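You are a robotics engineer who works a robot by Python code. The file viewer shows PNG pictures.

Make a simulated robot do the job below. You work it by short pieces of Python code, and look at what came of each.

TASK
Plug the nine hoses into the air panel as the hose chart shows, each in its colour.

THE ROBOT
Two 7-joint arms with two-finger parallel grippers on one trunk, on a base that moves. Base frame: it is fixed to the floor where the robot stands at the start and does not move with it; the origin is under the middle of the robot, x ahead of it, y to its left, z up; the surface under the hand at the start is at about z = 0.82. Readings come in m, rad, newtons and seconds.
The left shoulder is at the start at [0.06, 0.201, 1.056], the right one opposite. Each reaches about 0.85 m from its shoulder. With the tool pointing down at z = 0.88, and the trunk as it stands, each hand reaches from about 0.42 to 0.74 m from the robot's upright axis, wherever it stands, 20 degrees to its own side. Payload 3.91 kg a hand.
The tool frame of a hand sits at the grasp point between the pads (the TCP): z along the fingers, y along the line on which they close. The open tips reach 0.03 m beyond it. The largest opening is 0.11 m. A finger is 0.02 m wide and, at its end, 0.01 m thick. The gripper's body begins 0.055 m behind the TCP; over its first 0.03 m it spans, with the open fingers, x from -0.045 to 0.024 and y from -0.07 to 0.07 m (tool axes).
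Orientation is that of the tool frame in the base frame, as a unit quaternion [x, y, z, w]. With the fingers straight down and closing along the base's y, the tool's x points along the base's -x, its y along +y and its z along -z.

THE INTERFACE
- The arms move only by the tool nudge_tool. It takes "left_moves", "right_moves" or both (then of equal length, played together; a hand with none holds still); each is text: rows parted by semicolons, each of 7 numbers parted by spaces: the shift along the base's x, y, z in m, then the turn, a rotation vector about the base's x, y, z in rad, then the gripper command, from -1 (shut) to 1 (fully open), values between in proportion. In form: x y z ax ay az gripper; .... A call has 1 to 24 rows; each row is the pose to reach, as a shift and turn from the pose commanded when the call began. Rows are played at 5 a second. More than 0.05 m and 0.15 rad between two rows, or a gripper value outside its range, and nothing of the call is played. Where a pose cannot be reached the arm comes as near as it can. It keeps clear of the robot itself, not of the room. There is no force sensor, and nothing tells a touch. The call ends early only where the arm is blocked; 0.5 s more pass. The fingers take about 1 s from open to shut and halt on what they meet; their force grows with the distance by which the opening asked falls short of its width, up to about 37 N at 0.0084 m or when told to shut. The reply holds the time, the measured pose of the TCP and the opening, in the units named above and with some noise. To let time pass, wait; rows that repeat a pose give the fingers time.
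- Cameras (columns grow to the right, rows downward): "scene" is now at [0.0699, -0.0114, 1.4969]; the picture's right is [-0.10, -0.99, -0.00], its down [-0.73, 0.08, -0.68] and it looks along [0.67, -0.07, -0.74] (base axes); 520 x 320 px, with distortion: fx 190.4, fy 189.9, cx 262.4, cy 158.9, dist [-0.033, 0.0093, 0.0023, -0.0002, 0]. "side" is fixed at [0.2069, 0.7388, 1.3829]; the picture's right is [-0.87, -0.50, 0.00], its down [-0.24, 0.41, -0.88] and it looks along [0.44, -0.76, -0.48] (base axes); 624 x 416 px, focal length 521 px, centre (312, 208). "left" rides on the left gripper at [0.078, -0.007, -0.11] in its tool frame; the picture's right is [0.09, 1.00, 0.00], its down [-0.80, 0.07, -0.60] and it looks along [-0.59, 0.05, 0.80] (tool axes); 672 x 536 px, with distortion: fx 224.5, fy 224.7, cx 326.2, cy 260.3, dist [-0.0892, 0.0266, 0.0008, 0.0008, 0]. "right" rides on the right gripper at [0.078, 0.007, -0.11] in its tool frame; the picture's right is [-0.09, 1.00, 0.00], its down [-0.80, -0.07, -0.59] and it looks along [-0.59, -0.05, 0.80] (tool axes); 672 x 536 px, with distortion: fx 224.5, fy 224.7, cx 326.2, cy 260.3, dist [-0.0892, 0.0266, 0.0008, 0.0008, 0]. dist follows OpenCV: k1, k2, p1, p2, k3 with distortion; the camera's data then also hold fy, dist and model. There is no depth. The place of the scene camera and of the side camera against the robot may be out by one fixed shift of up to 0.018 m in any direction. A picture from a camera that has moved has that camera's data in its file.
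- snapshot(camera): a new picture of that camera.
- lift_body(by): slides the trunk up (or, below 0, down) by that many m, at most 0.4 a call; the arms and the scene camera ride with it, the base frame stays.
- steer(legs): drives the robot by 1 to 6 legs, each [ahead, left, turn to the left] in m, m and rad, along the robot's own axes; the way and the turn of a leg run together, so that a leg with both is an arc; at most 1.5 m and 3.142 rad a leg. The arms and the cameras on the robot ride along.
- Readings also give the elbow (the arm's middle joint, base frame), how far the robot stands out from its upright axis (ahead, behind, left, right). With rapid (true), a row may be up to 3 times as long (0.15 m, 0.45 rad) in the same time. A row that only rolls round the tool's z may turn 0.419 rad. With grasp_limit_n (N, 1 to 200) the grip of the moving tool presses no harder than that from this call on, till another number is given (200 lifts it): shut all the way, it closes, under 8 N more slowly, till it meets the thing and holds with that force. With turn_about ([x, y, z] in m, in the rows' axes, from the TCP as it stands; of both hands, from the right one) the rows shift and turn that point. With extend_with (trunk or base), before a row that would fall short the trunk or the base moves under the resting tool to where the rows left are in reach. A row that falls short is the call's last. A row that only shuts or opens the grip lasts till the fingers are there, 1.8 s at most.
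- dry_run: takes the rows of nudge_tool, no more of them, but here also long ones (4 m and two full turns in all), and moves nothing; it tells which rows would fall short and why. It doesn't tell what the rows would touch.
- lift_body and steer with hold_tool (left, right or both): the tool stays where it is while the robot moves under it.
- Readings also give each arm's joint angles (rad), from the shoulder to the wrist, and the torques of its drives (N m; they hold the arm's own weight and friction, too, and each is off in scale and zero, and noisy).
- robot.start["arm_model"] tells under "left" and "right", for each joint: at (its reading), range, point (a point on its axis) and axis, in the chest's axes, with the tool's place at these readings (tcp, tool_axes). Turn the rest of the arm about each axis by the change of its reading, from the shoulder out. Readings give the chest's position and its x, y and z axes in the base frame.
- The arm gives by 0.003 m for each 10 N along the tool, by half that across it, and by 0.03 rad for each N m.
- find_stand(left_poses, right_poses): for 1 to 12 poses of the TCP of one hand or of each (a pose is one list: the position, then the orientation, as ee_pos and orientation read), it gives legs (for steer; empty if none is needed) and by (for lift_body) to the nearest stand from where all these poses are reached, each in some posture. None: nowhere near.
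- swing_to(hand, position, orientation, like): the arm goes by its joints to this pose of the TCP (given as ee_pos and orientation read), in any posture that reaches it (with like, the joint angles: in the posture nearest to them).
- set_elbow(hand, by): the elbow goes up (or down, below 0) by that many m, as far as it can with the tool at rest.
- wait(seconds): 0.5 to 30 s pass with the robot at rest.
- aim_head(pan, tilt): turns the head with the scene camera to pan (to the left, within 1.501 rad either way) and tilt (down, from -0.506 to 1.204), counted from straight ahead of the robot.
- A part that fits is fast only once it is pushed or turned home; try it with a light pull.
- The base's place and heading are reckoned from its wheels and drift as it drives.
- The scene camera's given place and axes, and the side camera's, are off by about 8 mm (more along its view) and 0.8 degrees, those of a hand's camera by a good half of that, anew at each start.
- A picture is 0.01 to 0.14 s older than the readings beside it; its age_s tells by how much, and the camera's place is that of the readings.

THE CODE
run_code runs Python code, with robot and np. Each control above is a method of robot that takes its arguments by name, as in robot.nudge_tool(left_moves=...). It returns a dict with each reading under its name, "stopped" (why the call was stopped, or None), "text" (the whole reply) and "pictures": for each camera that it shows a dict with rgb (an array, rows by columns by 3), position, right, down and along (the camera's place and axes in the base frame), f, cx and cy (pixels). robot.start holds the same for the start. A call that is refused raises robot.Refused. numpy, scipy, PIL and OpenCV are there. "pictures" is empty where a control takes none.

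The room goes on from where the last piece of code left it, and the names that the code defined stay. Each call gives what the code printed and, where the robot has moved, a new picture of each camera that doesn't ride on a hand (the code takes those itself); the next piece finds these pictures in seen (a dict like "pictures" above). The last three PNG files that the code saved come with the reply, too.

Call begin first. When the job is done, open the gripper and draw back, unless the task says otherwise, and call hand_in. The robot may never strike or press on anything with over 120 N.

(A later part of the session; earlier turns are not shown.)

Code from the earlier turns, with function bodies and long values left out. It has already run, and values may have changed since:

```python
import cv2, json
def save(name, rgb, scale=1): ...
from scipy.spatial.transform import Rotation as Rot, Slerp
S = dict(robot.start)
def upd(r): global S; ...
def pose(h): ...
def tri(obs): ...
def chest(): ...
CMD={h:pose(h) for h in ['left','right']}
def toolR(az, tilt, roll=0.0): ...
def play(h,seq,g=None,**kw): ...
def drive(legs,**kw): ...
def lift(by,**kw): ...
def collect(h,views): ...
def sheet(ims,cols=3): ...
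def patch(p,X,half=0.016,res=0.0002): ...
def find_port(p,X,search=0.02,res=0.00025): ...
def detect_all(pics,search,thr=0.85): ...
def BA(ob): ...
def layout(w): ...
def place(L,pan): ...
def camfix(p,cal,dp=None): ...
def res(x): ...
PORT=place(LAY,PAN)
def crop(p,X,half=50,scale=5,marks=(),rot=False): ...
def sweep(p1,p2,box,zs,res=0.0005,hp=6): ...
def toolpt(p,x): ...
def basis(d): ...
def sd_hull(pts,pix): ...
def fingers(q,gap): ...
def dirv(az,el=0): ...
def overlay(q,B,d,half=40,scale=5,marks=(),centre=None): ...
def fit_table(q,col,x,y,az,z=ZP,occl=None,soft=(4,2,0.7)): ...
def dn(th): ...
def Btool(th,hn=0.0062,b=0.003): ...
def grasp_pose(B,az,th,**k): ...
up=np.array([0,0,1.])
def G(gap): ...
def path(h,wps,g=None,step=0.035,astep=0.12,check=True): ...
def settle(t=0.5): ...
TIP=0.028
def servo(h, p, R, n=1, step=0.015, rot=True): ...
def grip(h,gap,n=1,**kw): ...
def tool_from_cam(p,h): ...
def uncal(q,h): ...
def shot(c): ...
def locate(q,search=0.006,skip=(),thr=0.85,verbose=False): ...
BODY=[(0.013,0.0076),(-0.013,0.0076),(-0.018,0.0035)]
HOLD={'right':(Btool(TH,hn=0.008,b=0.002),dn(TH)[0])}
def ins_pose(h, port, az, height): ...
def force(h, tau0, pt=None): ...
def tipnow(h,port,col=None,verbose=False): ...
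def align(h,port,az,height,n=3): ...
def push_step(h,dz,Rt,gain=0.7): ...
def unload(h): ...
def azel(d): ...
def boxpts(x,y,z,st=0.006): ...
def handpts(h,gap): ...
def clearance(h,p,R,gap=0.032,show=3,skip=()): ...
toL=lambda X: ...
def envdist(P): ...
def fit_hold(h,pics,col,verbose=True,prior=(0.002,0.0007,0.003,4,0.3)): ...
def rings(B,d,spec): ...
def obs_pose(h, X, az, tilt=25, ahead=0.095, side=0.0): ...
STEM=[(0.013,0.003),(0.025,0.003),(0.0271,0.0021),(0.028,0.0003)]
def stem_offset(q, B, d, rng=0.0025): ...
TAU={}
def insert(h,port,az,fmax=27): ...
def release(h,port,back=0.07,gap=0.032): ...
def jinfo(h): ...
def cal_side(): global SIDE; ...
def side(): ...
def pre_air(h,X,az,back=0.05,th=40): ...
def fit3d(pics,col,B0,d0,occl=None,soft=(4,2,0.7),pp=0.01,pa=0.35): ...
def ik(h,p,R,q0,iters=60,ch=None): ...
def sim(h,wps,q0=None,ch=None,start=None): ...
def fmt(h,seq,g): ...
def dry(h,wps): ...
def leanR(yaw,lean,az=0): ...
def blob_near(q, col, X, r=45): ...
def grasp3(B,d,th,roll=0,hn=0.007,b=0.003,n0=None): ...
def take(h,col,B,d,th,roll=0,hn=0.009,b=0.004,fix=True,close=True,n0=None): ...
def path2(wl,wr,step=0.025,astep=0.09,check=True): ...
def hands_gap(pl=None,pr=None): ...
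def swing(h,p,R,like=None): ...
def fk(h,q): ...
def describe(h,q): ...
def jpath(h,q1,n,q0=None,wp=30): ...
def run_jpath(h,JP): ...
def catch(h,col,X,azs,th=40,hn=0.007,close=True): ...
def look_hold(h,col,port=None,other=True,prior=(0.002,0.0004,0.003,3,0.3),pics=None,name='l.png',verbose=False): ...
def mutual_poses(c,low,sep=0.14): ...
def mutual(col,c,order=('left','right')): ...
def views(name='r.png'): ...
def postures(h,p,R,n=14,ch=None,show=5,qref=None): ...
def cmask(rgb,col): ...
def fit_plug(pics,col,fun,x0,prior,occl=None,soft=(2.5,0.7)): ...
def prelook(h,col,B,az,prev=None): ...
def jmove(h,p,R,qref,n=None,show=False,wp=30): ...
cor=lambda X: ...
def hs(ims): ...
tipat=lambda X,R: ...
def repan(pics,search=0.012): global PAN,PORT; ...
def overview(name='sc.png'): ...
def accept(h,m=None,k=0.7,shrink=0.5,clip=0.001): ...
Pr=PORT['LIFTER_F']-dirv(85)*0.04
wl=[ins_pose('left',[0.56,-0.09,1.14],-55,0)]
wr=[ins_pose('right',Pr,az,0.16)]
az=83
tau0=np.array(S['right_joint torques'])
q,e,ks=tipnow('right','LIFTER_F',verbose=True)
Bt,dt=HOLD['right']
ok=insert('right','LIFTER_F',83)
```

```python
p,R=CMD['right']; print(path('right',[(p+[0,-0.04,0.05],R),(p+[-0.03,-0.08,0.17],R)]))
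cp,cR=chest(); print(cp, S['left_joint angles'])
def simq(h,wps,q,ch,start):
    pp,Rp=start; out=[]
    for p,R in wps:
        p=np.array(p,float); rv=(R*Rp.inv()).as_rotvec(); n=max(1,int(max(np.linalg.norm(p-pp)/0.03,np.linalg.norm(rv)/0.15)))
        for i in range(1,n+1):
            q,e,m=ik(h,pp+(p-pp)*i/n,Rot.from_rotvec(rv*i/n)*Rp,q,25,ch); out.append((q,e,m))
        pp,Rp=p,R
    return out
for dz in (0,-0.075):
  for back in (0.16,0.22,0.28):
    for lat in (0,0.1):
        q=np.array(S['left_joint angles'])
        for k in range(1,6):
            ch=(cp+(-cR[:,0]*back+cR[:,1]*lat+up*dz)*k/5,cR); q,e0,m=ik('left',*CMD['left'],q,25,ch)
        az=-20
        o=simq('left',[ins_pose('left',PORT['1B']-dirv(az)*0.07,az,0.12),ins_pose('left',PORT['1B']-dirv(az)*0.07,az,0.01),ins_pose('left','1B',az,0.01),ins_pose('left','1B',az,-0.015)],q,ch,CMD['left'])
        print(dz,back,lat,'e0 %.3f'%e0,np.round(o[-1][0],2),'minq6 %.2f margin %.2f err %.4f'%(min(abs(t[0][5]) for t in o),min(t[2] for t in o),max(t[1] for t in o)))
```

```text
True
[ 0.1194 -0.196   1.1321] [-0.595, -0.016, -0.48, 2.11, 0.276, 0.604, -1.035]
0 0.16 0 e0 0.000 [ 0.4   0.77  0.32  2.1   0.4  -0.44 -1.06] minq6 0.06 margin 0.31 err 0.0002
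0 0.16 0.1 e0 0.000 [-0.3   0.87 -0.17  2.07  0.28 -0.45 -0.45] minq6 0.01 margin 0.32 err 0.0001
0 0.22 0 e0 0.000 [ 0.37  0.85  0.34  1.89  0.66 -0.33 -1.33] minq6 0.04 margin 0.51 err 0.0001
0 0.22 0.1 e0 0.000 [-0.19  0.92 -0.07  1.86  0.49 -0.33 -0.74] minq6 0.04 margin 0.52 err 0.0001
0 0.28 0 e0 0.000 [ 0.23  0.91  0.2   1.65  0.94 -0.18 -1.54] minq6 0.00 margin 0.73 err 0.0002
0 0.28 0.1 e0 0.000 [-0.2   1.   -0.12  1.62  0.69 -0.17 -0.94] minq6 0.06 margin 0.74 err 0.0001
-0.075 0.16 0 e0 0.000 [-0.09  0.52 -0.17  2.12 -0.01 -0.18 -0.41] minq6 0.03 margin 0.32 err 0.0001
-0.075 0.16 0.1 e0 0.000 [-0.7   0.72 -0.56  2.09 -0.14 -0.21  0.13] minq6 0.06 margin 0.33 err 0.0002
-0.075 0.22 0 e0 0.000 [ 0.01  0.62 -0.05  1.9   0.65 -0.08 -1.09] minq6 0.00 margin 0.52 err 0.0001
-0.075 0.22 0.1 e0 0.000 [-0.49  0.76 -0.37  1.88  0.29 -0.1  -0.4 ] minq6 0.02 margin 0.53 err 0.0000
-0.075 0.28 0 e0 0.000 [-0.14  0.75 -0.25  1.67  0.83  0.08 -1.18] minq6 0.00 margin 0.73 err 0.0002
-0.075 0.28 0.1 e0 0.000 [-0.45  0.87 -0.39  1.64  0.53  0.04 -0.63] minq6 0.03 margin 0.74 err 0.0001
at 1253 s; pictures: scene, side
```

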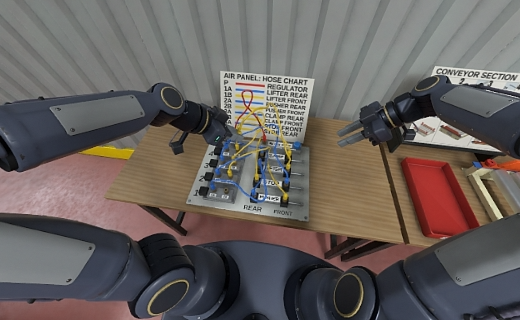

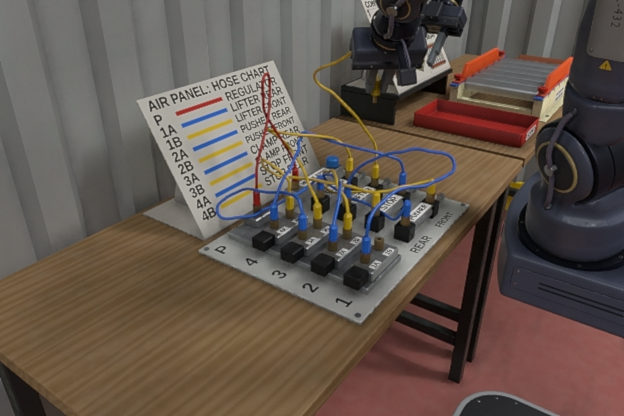

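```python
for dz in (-0.15,-0.22):
  for back in (0.18,0.24):
    for lat in (0,):
      for az in (-25,-12):
        q=np.array(S['left_joint angles'])
        for k in range(1,6):
            ch=(cp+(-cR[:,0]*back+cR[:,1]*lat+up*dz)*k/5,cR); q,e0,m=ik('left',*CMD['left'],q,25,ch)
        o=simq('left',[ins_pose('left',PORT['1B']-dirv(az)*0.07,az,0.12),ins_pose('left',PORT['1B']-dirv(az)*0.07,az,0.01),ins_pose('left','1B',az,0.01),ins_pose('left','1B',az,-0.015)],q,ch,CMD['left'])
        print(dz,back,az,'e0 %.3f'%e0,np.round(o[0][0],2),np.round(o[-1][0],2),'minq6 %.2f margin %.2f err %.4f'%(min(abs(t[0][5]) for t in o),min(t[2] for t in o),max(t[1] for t in o)))
print({k:v for k,v in S.items() if k not in('pictures','text') and 'joint' not in k})
ims=[]
for pan in (1.5,-1.5):
    upd(robot.aim_head(pan=pan,tilt=0.9)); ims.append(shot('scene')['rgb'])
upd(robot.aim_head(pan=0.0,tilt=0.9)); ims.append(shot('scene')['rgb'])
save('b.png',np.hstack(ims))
```

```text
-0.15 0.18 -25 e0 0.000 [-0.53  0.37 -0.53  1.27  0.37  1.07 -0.9 ] [-0.29  0.38 -0.36  1.99  0.58  0.15 -1.02] minq6 0.15 margin 0.48 err 0.0002
-0.15 0.18 -12 e0 0.000 [-0.56  0.36 -0.54  1.3   0.34  1.03 -0.85] [-0.54  0.43 -0.55  2.03 -0.64  0.06  0.48] minq6 0.06 margin 0.42 err 0.0001
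-0.15 0.24 -25 e0 0.000 [-0.42  0.57 -0.53  0.99  0.47  1.17 -0.93] [-0.3   0.53 -0.41  1.77  0.62  0.25 -1.01] minq6 0.25 margin 0.68 err 0.0002
-0.15 0.24 -12 e0 0.000 [-0.45  0.56 -0.54  1.02  0.45  1.14 -0.88] [-0.48  0.57 -0.54  1.81  0.14  0.14 -0.27] minq6 0.13 margin 0.62 err 0.0002
-0.22 0.18 -25 e0 0.000 [-0.53  0.39 -0.51  1.02  0.33  1.28 -0.79] [-0.61  0.28 -0.64  1.9   0.26  0.36 -0.65] minq6 0.36 margin 0.59 err 0.0001
-0.22 0.18 -12 e0 0.000 [-0.56  0.38 -0.53  1.04  0.31  1.25 -0.75] [-0.73  0.3  -0.67  1.94 -0.32  0.3   0.16] minq6 0.30 margin 0.54 err 0.0002
-0.22 0.24 -25 e0 0.000 [-0.39  0.62 -0.51  0.68  0.45  1.4  -0.8 ] [-0.49  0.44 -0.58  1.69  0.4   0.44 -0.74] minq6 0.44 margin 0.61 err 0.0002
-0.22 0.24 -12 e0 0.000 [-0.42  0.6  -0.53  0.72  0.43  1.36 -0.77] [-0.63  0.47 -0.66  1.72  0.04  0.34 -0.16] minq6 0.34 margin 0.64 err 0.0002
{'stopped': None, 'time': 1253.1, 'left_ee_pos': [0.5396, -0.096, 1.1571], 'left_orientation': [0.432, 0.832, -0.16, 0.309], 'left_finger_gap': 0.014, 'left_elbow': [0.1981, 0.1184, 1.449], 'right_ee_pos': [0.5713, -0.4297, 1.1398], 'right_orientation': [-0.623, 0.704, 0.225, 0.255], 'right_finger_gap': 0.0303, 'right_elbow': [0.2639, -0.5527, 1.4201], 'trunk travel left (down, up)': [-0.576, 0.014], 'robot x, y, heading': [0.1182, -0.1926, -0.081], 'stands out': [0.526, 0.287, 0.387, 0.407], 'chest position': [0.1194, -0.196, 1.1321], 'chest axes': [[0.9966, -0.0826, -0.0016], [0.0826, 0.9966, 0.0002], [0.0016, -0.0003, 1.0]], 'head pan, tilt': [0.15, 0.951], 'arm_model': {'left': {'at': [-0.85539, 0.51033, -0.06283, 1.43745, -0.21328, 1.45176, 0.84945], 'range': [[-2.25147, 2.25147], [-1.46608, 2.05949], [-2.56563, 2.56563], [0.03491, 2.6529], [-2.86234, 2.86234], [-2.00713, 2.00713], [-3.00197, 3.00197]], 'point':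 [[0.0589, 0.147, -0.151], [0.0587, 0.2024, 0.0001], [0.091, 0.1977, 0.0961], [0.1665, 0.1868, 0.3201], [0.232, 0.1123, 0.3084], [0.3712, -0.0459, 0.2835], [0.3713, -0.046, 0.2135]], 'axis': [[-0.0012, 0.3438, 0.9391], [0.7551, 0.616, -0.2245], [-0.3192, 0.0462, -0.9466], [0.7177, 0.6641, -0.2096], [-0.6559, 0.7457, 0.1171], [0.751, 0.6604, 0.0006], [-0.0015, 0.0009, 1.0]], 'slides': [False, False, False, False, False, False, False], 'tcp': [0.3715, -0.0461, 0.0785], 'tool_axes': [[-1.0, 0.0001, -0.0015], [0.0001, 1.0, -0.0009], [0.0015, -0.0009, -1.0]]}, 'right': {'at': [-0.3276, -0.02845, -0.46391, 1.54689, -0.35919, 1.56975, -0.14469], 'range': [[-2.25147, 2.25147], [-1.46608, 2.05949], [-2.56563, 2.56563], [0.03491, 2.6529], [-2.86234, 2.86234], [-2.00713, 2.00713], [-3.00197, 3.00197]], 'point': [[0.0589, -0.1454, -0.1508], [0.0587, -0.2004, 0.0005], [0.0558, -0.236, 0.0954], [0.0492, -0.3189, 0.3169], [0.148, -0.3334, 0.317], [0.3579, -0.3641, 0.3172], [0.358, -0.3641, 0.2472]], 'axis': [[0.0012, 0.342, -0.9397], [-0.3222, 0.8897, 0.3234], [-0.0281, -0.3505, 0.9362], [0.1352, 0.9266, 0.351], [0.9895, -0.1448, 0.0009], [0.1448, 0.9895, -0.0005], [0.0018, -0.0008, -1.0]], 'slides': [False, False, False, False, False, False, False], 'tcp': [0.3583, -0.3642, 0.1122], 'tool_axes': [[-1.0, 0.0006, -0.0018], [0.0006, 1.0, -0.0008], [0.0018, -0.0008, -1.0]]}}, 'left hand out of reach, approached as far as the arm can': 'row 8 (row 8: joint 4 at its end (1 is at the shoulder); short by 0.013 m and 0.0 rad)', 'right hand out of reach, approached as far as the arm can': 'row 10 (row 10: joint 4 at its end (1 is at the shoulder); short by 0.018 m and 0.0 rad)'}
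at 1260 s; pictures: scene, side, b.png
```

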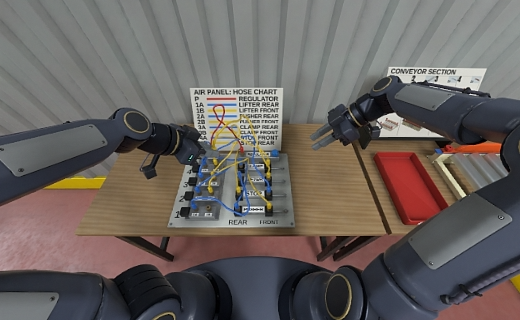

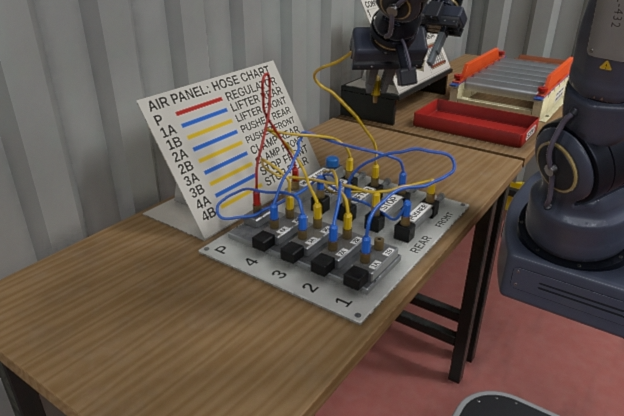

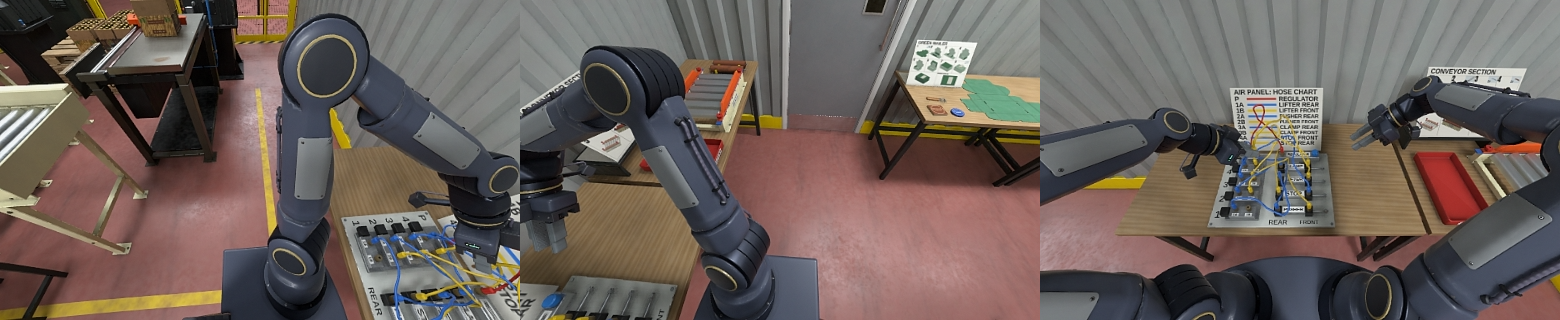

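```python
print(path('left',[ins_pose('left',[0.51,-0.07,1.08],-40,0)],step=0.02)); settle()
qa=shot('left'); print(find_port(qa,PORT['1B'],0.012))
pl0=CMD['left'][0].copy()
drive([[-0.18,0,0]],hold_tool='left'); print(CMD['left'][0]-pl0,S['left_joint angles'])
lift(-0.20,hold_tool='both'); print(CMD['left'][0]-pl0,S['left_joint angles'],S['right_joint angles'],S['chest position'])
upd(robot.aim_head(pan=0.2,tilt=0.6))
qb=shot('left'); print(find_port(qb,PORT['1B'],0.012))
save('l.png',np.hstack([qa['rgb'][:330],qb['rgb'][:330]]))
```

```text
True
None
base [-0.0572, -0.1807, -0.082]
[-0.0005 -0.0021 -0.0005] [-0.394, 0.353, -0.452, 1.796, 0.517, 0.51, -1.101]
[ 0.     -0.0024 -0.0001] [-0.667, 0.243, -0.592, 1.311, 0.187, 1.059, -0.639] [0.147, 0.302, 0.246, 1.068, 0.271, 1.717, -1.403] [-0.0569, -0.1807, 0.9318]
None
at 1271 s; pictures: scene, side, l.png
```

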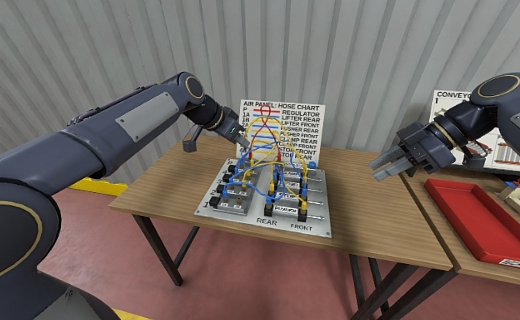

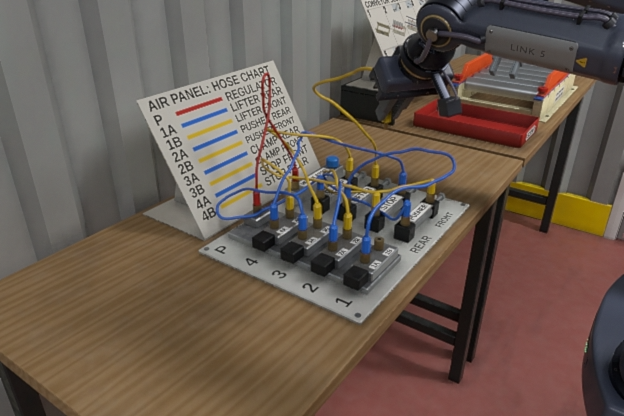

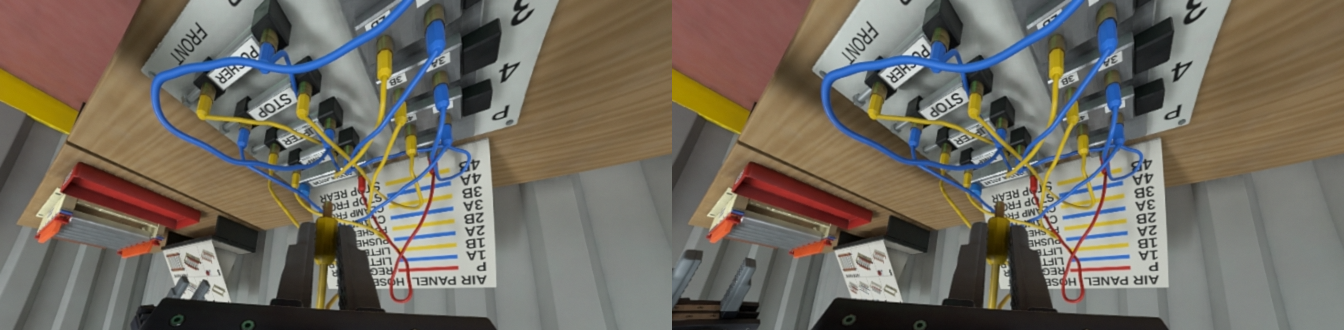

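```python
az=-18; Pn=PORT['1B']-dirv(az)*0.085
w=[ins_pose('left',Pn+[0.02,0,0],az-8,0.17),ins_pose('left',Pn,az,0.13)]
print(path('left',w,step=0.02)); settle(); print(S['left_joint angles'])
ql=shot('left'); qs=shot('scene'); qd=side(); print(find_port(ql,PORT['1B'],0.012))
save('l.png',ql['rgb']); save('sc.png',hs([crop(qs,PORT['1B']+[0,-0.05,0.06],56,5),crop(qd,[400,190],93,3)]))
```

```text
True
[-0.764, -0.171, -0.452, 1.897, -0.524, 0.817, 0.183]
(array([327.61  , 140.2602]), 0.9442786574363708, array([ 0.4946, -0.0414,  0.8826]))
at 1273 s; pictures: scene, side, l.png, sc.png
```

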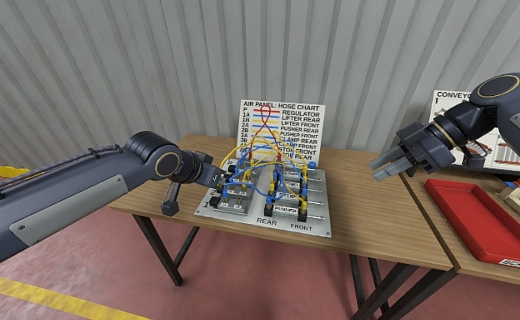

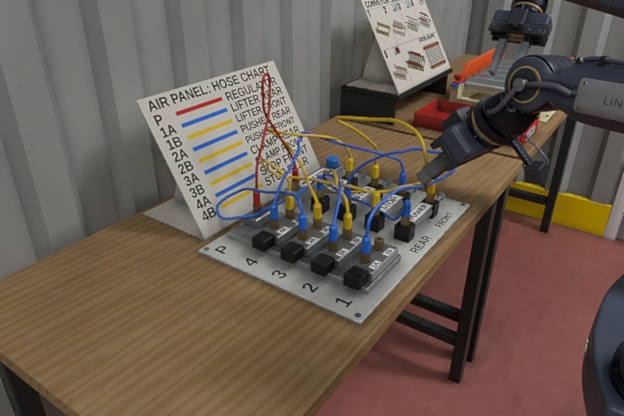

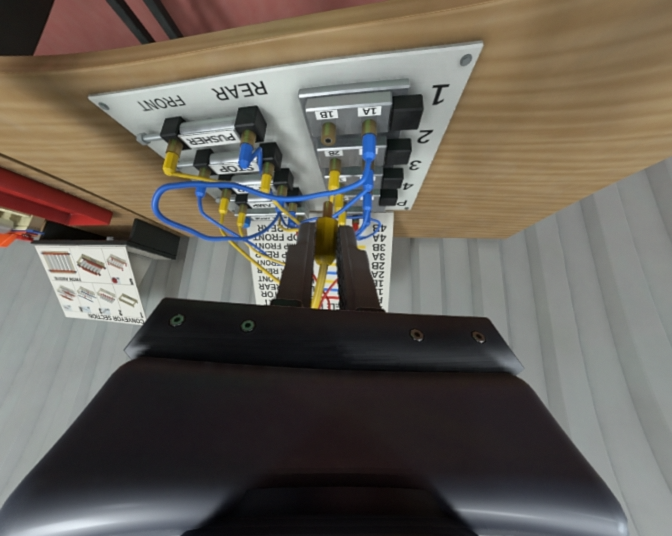

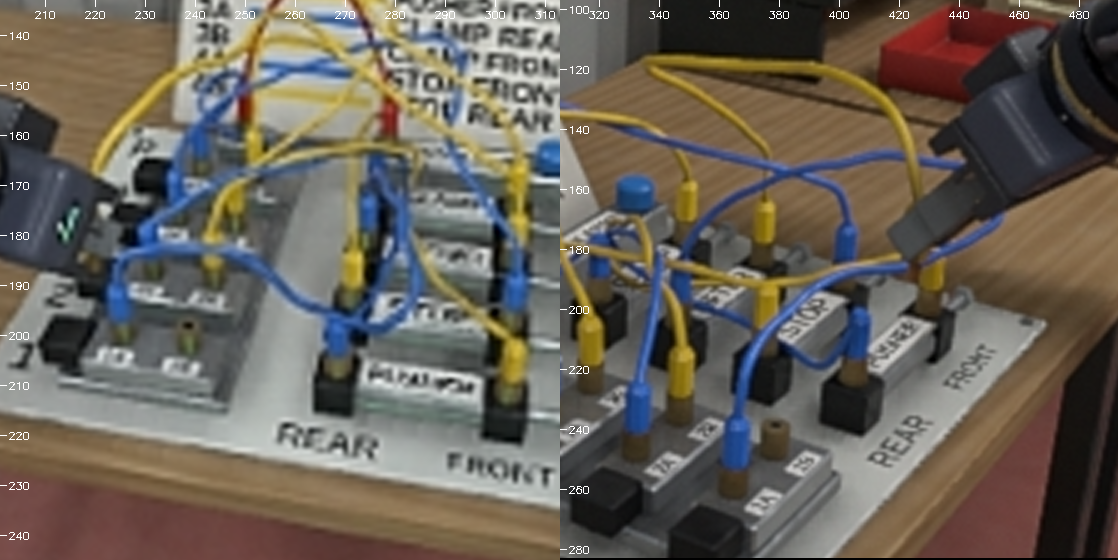

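```python
print(tri([(ql,np.array([327.,194])),(qs,np.array([241.,183]))]))
Pn2=PORT['1B']-dirv(az)*0.065
w=[ins_pose('left',Pn,az,0.06),ins_pose('left',Pn2,az,0.012),ins_pose('left',PORT['1B']-dirv(az)*0.03,az,0.010)]
for t in w: print(clearance('left',*t,gap=0.015))
sim('left',w+[ins_pose('left','1B',az,-0.015)])
tau0=np.array(S['left_joint torques'])
print(path('left',w,step=0.012)); settle(); print(S['left_joint angles'],force('left',tau0))
ql=shot('left'); qs=shot('scene'); qd=side(); print(find_port(ql,PORT['1B'],0.012))
save('l.png',ql['rgb'][:400]); save('sc.png',hs([crop(qs,PORT['1B']+[0,-0.05,0.06],56,5),crop(qd,[400,190],93,3)]))
```

```text
(array([ 0.4982, -0.0368,  0.9588]), [array([1.2, 2.2]), array([0.3, 0.8])])
[(85.5, 'finger', '1A'), (109.5, 'finger', 'valves'), (112.4, 'finger', '1B')]
[(45.7, 'finger', '1A'), (58.0, 'finger', 'valves'), (63.4, 'finger', '1B')]
[(24.5, 'finger', '1A'), (39.0, 'finger', '1B'), (47.9, 'finger', 'valves')]
[-0.72 -0.11 -0.52  2.07 -0.57  0.57  0.22] err 0.0001 margin 0.58
[-0.68  0.04 -0.59  2.12 -0.49  0.35  0.15] err 0.0000 margin 0.53
[-0.64  0.16 -0.58  2.02 -0.31  0.32 -0.  ] err 0.0001 margin 0.63
[-0.53  0.29 -0.51  1.97 -0.16  0.24 -0.13] err 0.0000 margin 0.69
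True
[-0.593, 0.147, -0.536, 2.025, -0.307, 0.325, -0.014] [ 8.0193 -2.992  -9.58  ]
None
at 1277 s; pictures: scene, side, l.png, sc.png
```

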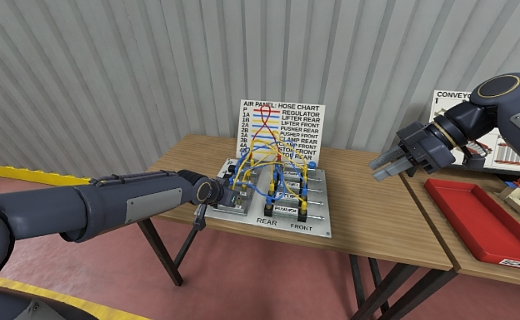

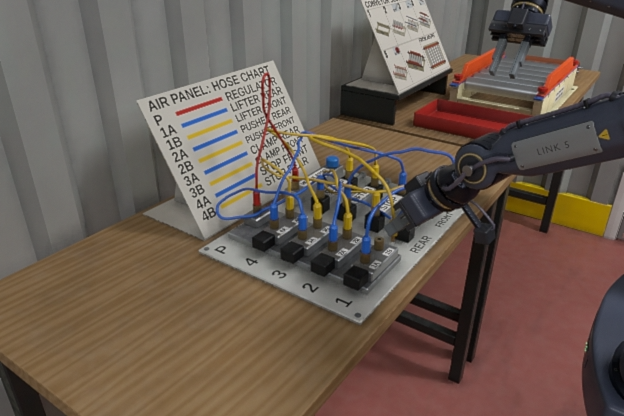

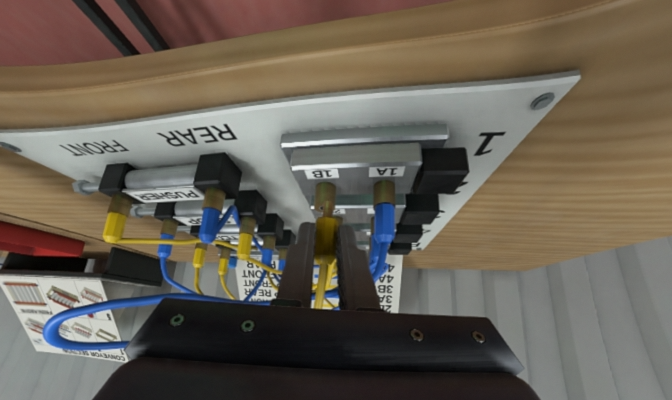

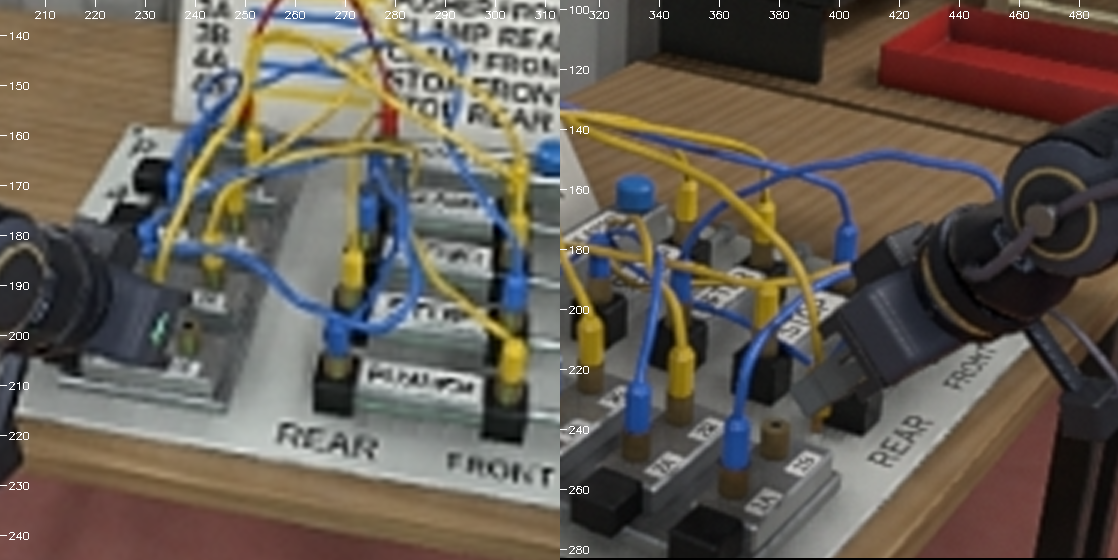

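```python
print(np.round((pose('left')[0]-CMD['left'][0])*1000,1))
tau0=np.array(S['left_joint torques'])
for s in (0.015,0.0):
    path('left',[ins_pose('left',PORT['1B']-dirv(az)*s,az,0.010)],step=0.008); print(force('left',tau0),np.round((pose('left')[0]-CMD['left'][0])*1000,1))
settle()
q,e,ks=tipnow('left','1B',verbose=True); print(e*1000,ks, find_port(q,PORT['1B'],0.006))
Bt,dt=HOLD['left']; qs=shot('scene'); qd=side()
save('l.png',np.hstack([q['rgb'][:400],overlay(q,toolpt(q,Bt),q['tR'].apply(dt),50,4,[PORT['1B']])]))
save('sc.png',hs([crop(qs,PORT['1B']+[0,-0.05,0.06],56,5),crop(qd,[385,220],56,5)]))
```

```text
[-0.2  2.2 -0.5]
[ 1.1393 -1.2599 -2.0971] [ 0.2  1.2 -0.7]
[ 3.3549 -1.0186 -4.3134] [1.2 1.6 0.2]
locate left ['1B'] dp [-0.5 -0.4 -0.6] [-0.01  0.01 -0.  ] rms 0.01
[-0.5084  0.5814 10.0407] ['1B'] (array([327.7707, 189.3155]), 0.9005964994430542, array([ 0.4942, -0.0417,  0.8826]))
at 1279 s; pictures: scene, side, l.png, sc.png
```

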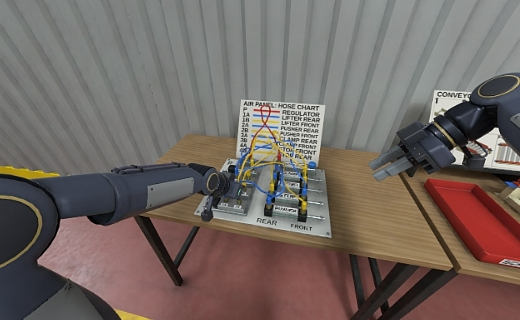

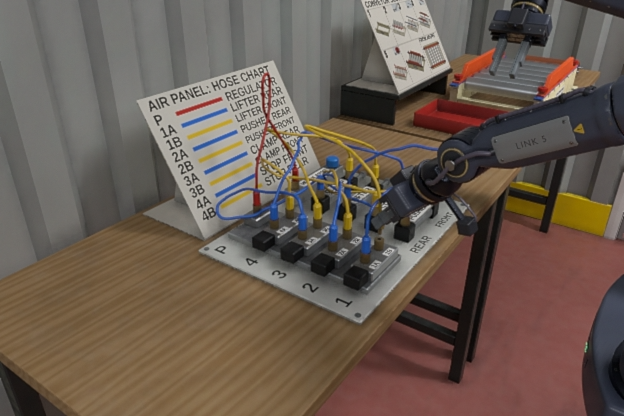

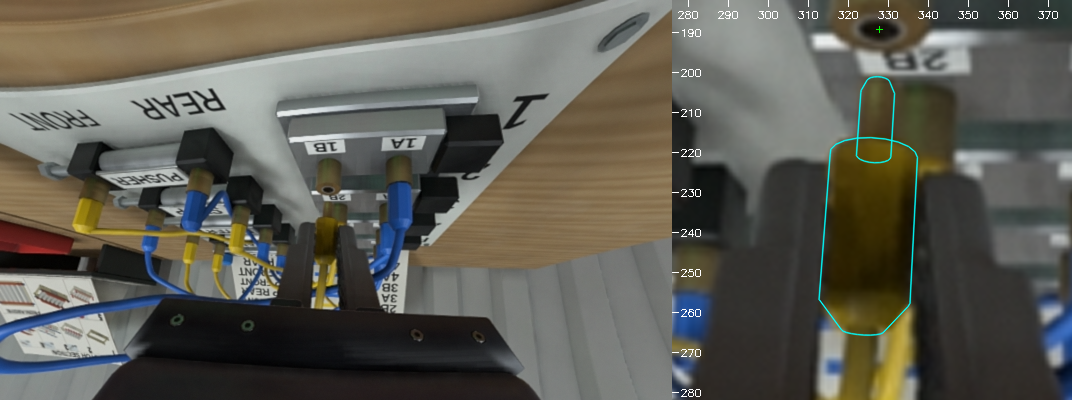

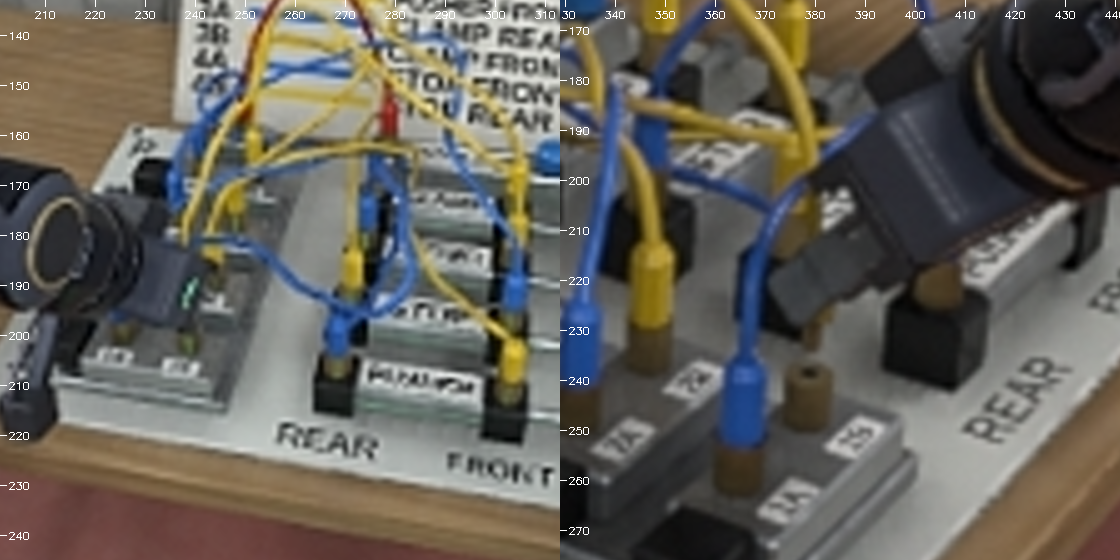

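```python
ok=insert('left','1B',az); print(ok)
qd=side(); save('sc.png',crop(qd,[385,220],56,5))
```

```text
tip error mm [-0.89  1.12 -0.02] 1 ports
tip error mm [ 0.97 -0.34 -1.39] 1 ports
tip error mm [-0.78  0.63  1.61] 1 ports
0.8,-0.6,-0.2/-1N 0.2,0.4,-2.1/1N 1.7,0.5,-3.3/3N 0.8,-0.0,-5.0/5N 0.9,-0.1,-7.8/5N 0.8,0.3,-8.8/10N 0.6,0.6,-9.6/14N 0.7,0.3,-9.9/19N 1.0,0.6,-13.7/16N 1.1,0.5,-14.5/19N | ports 0 gap 0.014 ok True
True
at 1288 s; pictures: scene, side, l.png, sc.png
```

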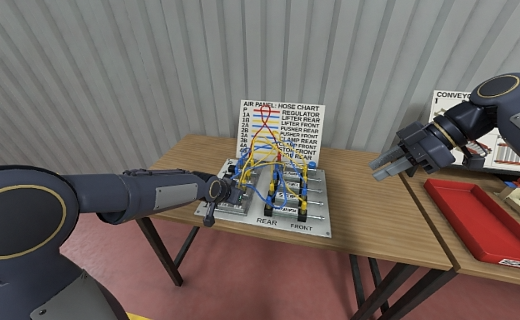

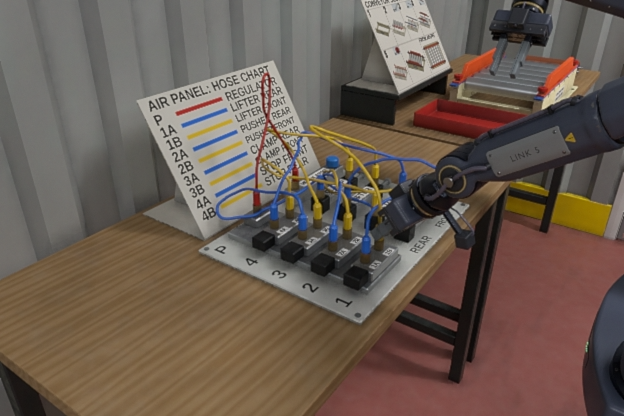

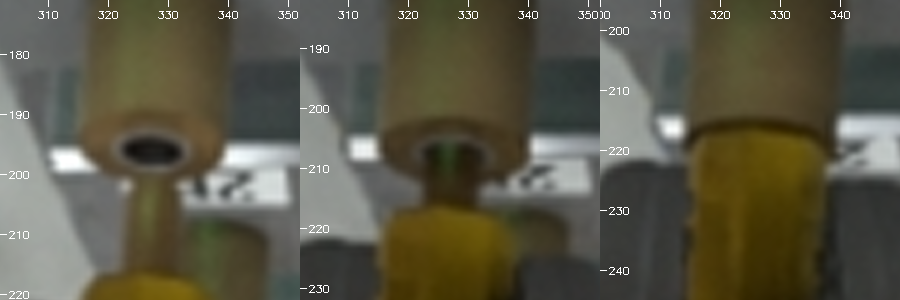

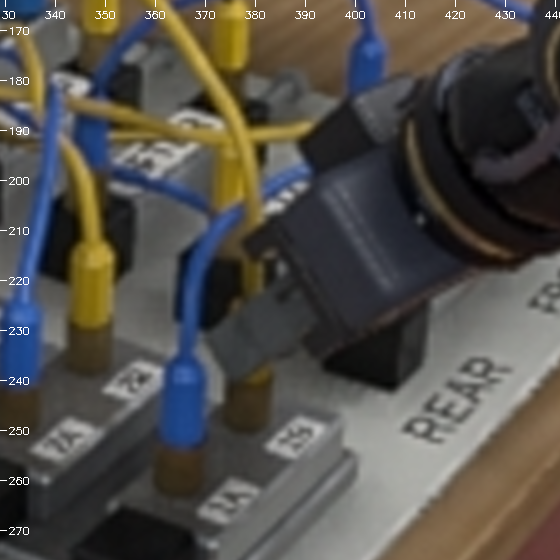

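```python
Rt=ins_pose('left','1B',az,0)[1]
push_step('left',0.002,Rt,gain=0.3); print(tipnow('left','1B')[1]*1000,force('left',TAU['left']))
print(release('left','1B',back=0.07,gap=0.028))
qd=side(); save('sc.png',crop(qd,[385,220],56,5))
```

```text
[  1.0247   0.7055 -13.7926] [-12.3737   5.1366  31.4218]
pull 6.2 N: depth -14.0 -> -14.0
True
at 1293 s; pictures: scene, side, r.png, sc.png
```

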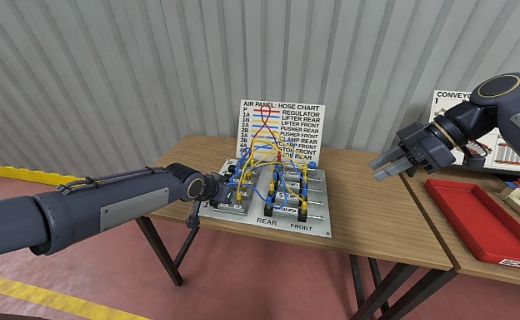

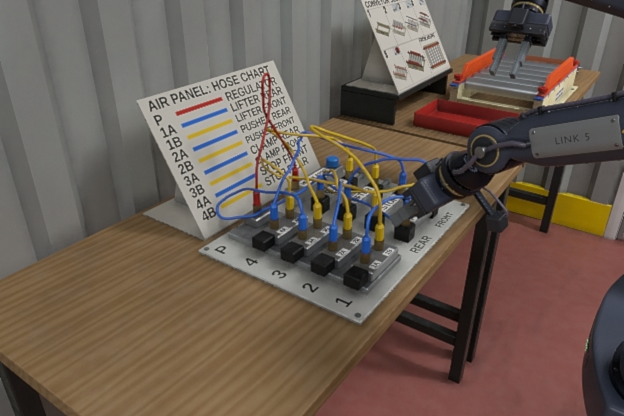

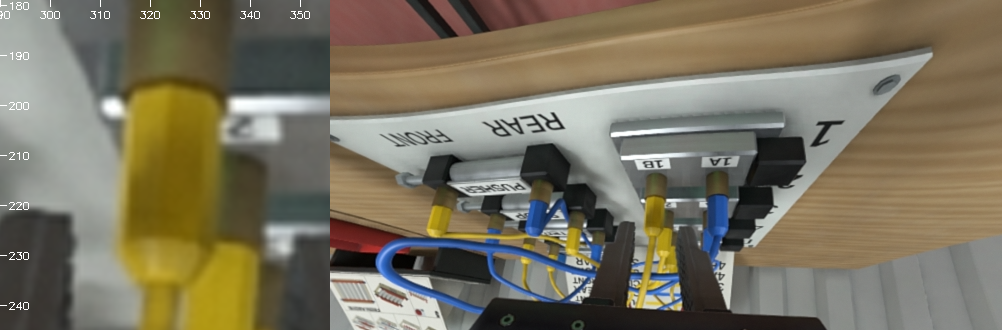

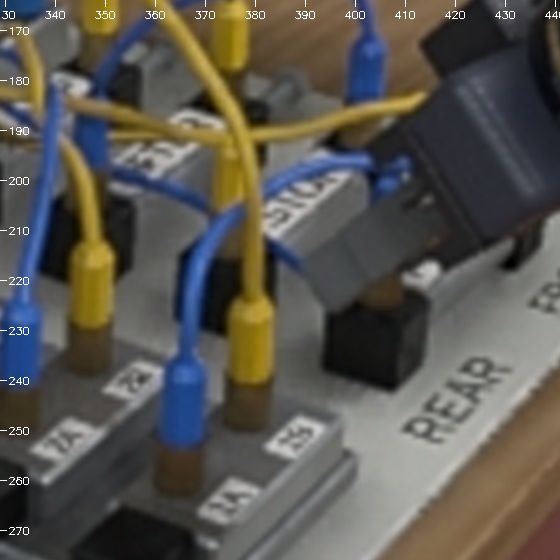

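```python
p,R=CMD['left']
print(path('left',[(p+[-0.04,0.0,0.02],R)],g=G(0.06),step=0.02))
CK=[]
def chk(h,tip,az,tilt=40,g=G(0.1)):
    R=toolR(az,tilt); p=np.array(tip)-R.apply([0,0,0.03])
    c=clearance(h,p,R,0.1,1); 
    if c[0][0]<20: print('too near',c); return False
    if not path(h,[(p,R)],g=g,step=0.03): return False
    settle(); CK.append(shot(h)); return True
print(chk('left',[0.37,-0.02,0.93],-20,40), chk('left',[0.38,0.08,0.95],-45,40), chk('left',[0.50,0.12,0.94],-70,40), chk('left',[0.58,0.11,0.93],-75,40))
save('l.png',np.vstack([np.hstack([q['rgb'][:300] for q in CK[:2]]),np.hstack([q['rgb'][:300] for q in CK[2:4]])]))
```

```text
True
DRY left hand would fall short: row 2 (row 2: joint 1 at its end (1 is at the shoulder); short by 0.017 m and 0.017 rad; another posture of the arm reaches the last pose; with extend_with the robot looks for a place from which the rows are in reach)
True True True False
Traceback (most recent call last):
  File "code156", line 11, in <module>
    save('l.png',np.vstack([np.hstack([q['rgb'][:300] for q in CK[:2]]),np.hstack([q['rgb'][:300] for q in CK[2:4]])]))
                 ~~~~~~~~~^^^^^^^^^^^^^^^^^^^^^^^^^^^^^^^^^^^^^^^^^^^^^^^^^^^^^^^^^^^^^^^^^^^^^^^^^^^^^^^^^^^^^^^^^^^^
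ValueError: all the input array dimensions except for the concatenation axis must match exactly, but along dimension 1, the array at index 0 has size 1344 and the array at index 1 has size 672
at 1299 s; pictures: scene, side
```

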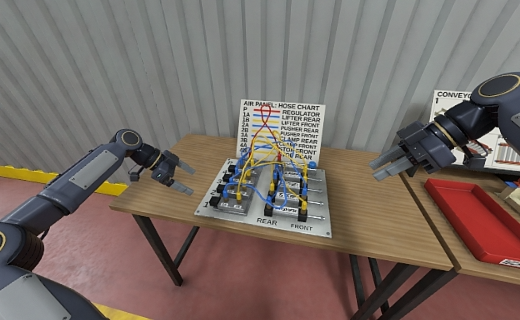

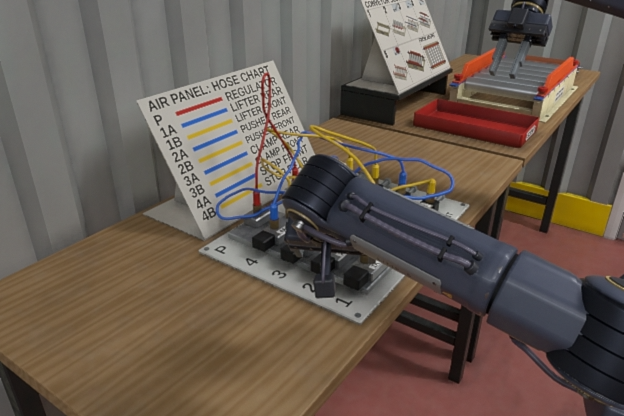

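```python
print(S['left_joint angles'],S['left_elbow'])
lift(0.15); print(S['left_elbow'],CMD['left'][0],CMD['right'][0])
save('l.png',np.vstack([np.hstack([q['rgb'][:300] for q in CK[:2]]),np.hstack([CK[2]['rgb'][:300],CK[2]['rgb'][:300]*0])]))
print(TIP,BODY,STEM)
```

```text
[-1.988, -0.81, -1.712, 1.232, -0.532, 1.407, -1.121] [0.1437, 0.2955, 1.0746]
[0.1408, 0.2952, 1.2207] [0.4942 0.1393 1.1119] [ 0.3949 -0.4149  1.2894]
0.028 [(0.013, 0.0076), (-0.013, 0.0076), (-0.018, 0.0035)] [(0.013, 0.003), (0.025, 0.003), (0.0271, 0.0021), (0.028, 0.0003)]
at 1301 s; pictures: scene, side, l.png
```

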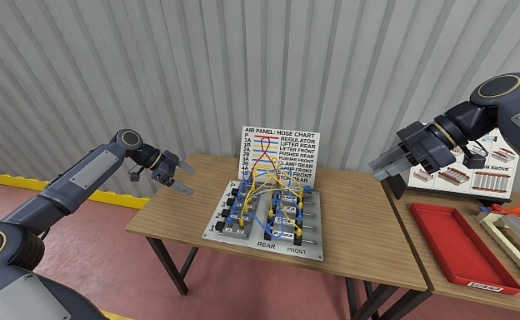

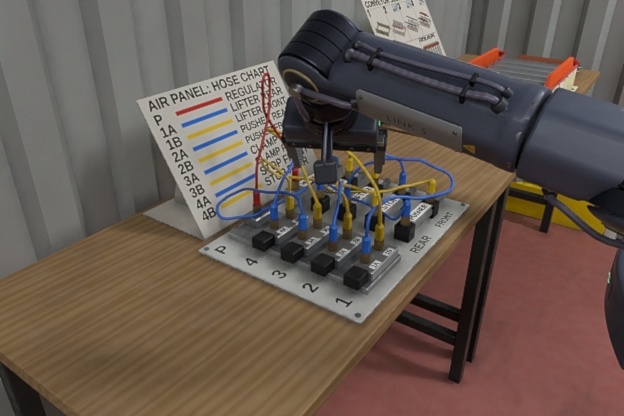

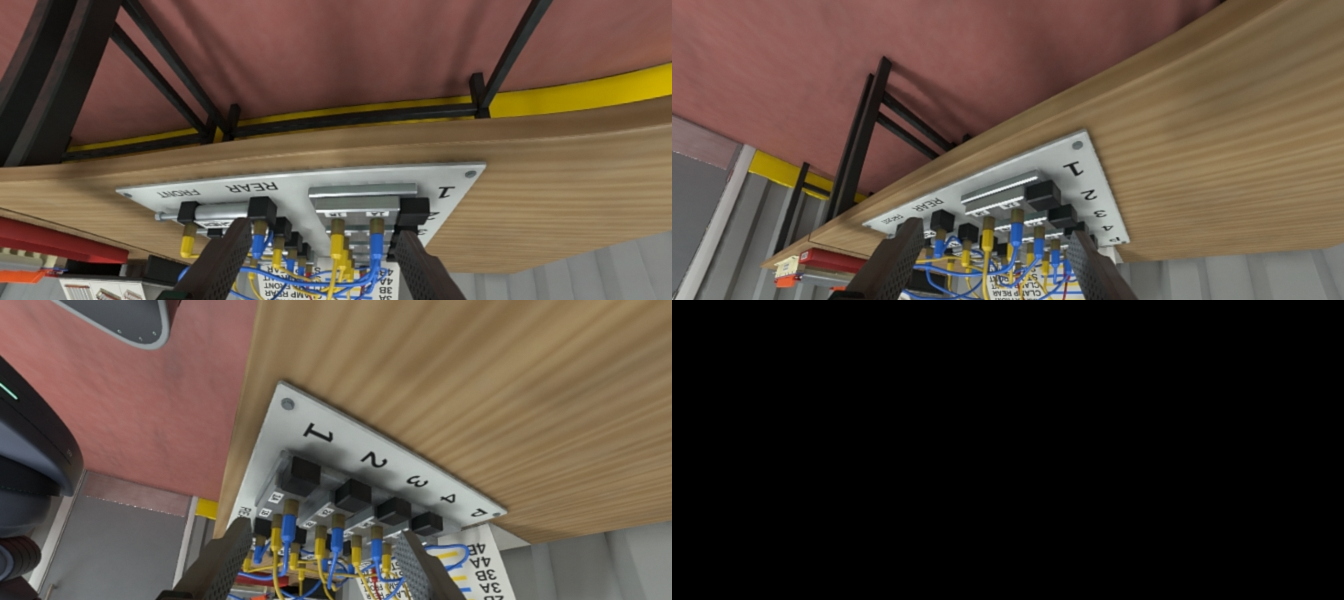

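```python
r=upd(robot.set_elbow(hand='left',by=0.15)); CMD['left']=pose('left'); print(S['left_joint angles'],S['left_elbow'])
lift(0.06); drive([[0.15,0,0]])
upd(robot.aim_head(pan=0.15,tilt=0.9))
print(CMD['left'][0],CMD['right'][0])
def tp(tip,az,tilt=40):
    R=toolR(az,tilt); return np.array(tip)-R.apply([0,0,0.03]),R
WL=[tp([0.55,0.12,1.03],-80),tp([0.545,0.055,0.93],-85),tp([0.62,0.05,0.93],-85),tp([0.645,0.055,0.95],-65)]
WR=[tp([0.52,-0.38,1.08],85),tp([0.50,-0.325,0.93],85),tp([0.57,-0.33,0.93],80),tp([0.64,-0.335,0.935],80)]
sim('left',WL); sim('right',WR)
for w_ in WL: print(clearance('left',*w_,0.11,2))
for w_ in WR: print(clearance('right',*w_,0.11,2))
```

```text
[-2.21, -0.532, -2.36, 1.232, -0.009, 1.312, -1.452] [0.1352, 0.2338, 1.3106]
base [0.0904, -0.1892, -0.074]
[0.644  0.1266 1.1725] [ 0.5455 -0.427   1.3482]
[-1.81 -0.62 -2.13  1.62 -0.17  1.14 -1.7 ] err 0.0000 margin 0.44
[-1.93 -0.84 -2.22  1.75 -0.37  0.89 -1.65] err 0.0001 margin 0.32
[-2.07 -1.02 -2.14  1.48 -0.52  1.04 -1.51] err 0.0000 margin 0.18
[-2.01 -0.94 -2.11  1.6  -0.57  0.78 -1.17] err 0.0000 margin 0.24
[ 0.3   0.38  0.19  1.77  0.32  1.06 -1.85] err 0.0001 margin 0.88
[ 0.34  0.7   0.22  1.97  0.38  0.58 -2.06] err 0.0000 margin 0.69
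[ 0.27  0.78  0.18  1.75  0.39  0.64 -1.95] err 0.0000 margin 0.90
[ 0.19  0.9   0.13  1.45  0.35  0.8  -1.85] err 0.0001 margin 1.15
[(147.5, 'finger', '1A'), (165.8, 'finger', '2A')]
[(33.8, 'finger', '1A'), (55.5, 'finger', '2A')]
[(33.7, 'finger', '2A'), (54.4, 'finger', '4A')]
[(39.4, 'finger', '2A'), (55.1, 'finger', '3A')]
[(189.4, 'finger', 'PUSHER_F'), (190.2, 'finger', 'LIFTER_F')]
[(43.6, 'finger', 'STOP_F'), (46.6, 'finger', 'PUSHER_F')]
[(41.1, 'finger', 'STOP_F'), (47.5, 'finger', 'PUSHER_F')]
[(42.5, 'finger', 'LIFTER_F'), (47.6, 'finger', 'regulator')]
at 1307 s; pictures: scene, side
```

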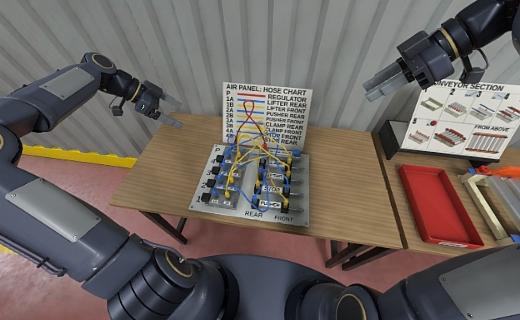

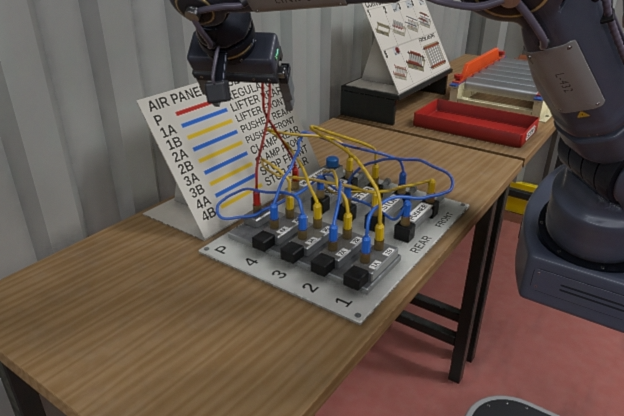

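```python
CK=[]
for h,W in(('left',WL[:3]),('right',WR)):
    path(h,[W[0]],g=G(0.10),step=0.03)
    for w_ in W[1:]:
        if path(h,[w_],g=G(0.10),step=0.025): settle(); CK.append(shot(h))
    p,R=CMD[h]; zt=R.apply([0,0,1.]); path(h,[(p-zt*0.05,R),(p-zt*0.09+up*0.10,R)],step=0.03)
save('l.png',sheet([np.rot90(q['rgb'][90:330,100:572],2).copy() for q in CK],2).repeat(1,0))
big=[cv2.resize(np.rot90(q['rgb'][130:310,170:490],2).copy(),None,fx=2.3,fy=2.3,interpolation=cv2.INTER_CUBIC) for q in CK]
save('l2.png',sheet(big,2))
```

```text
at 1325 s; pictures: scene, side, l.png, l2.png
```

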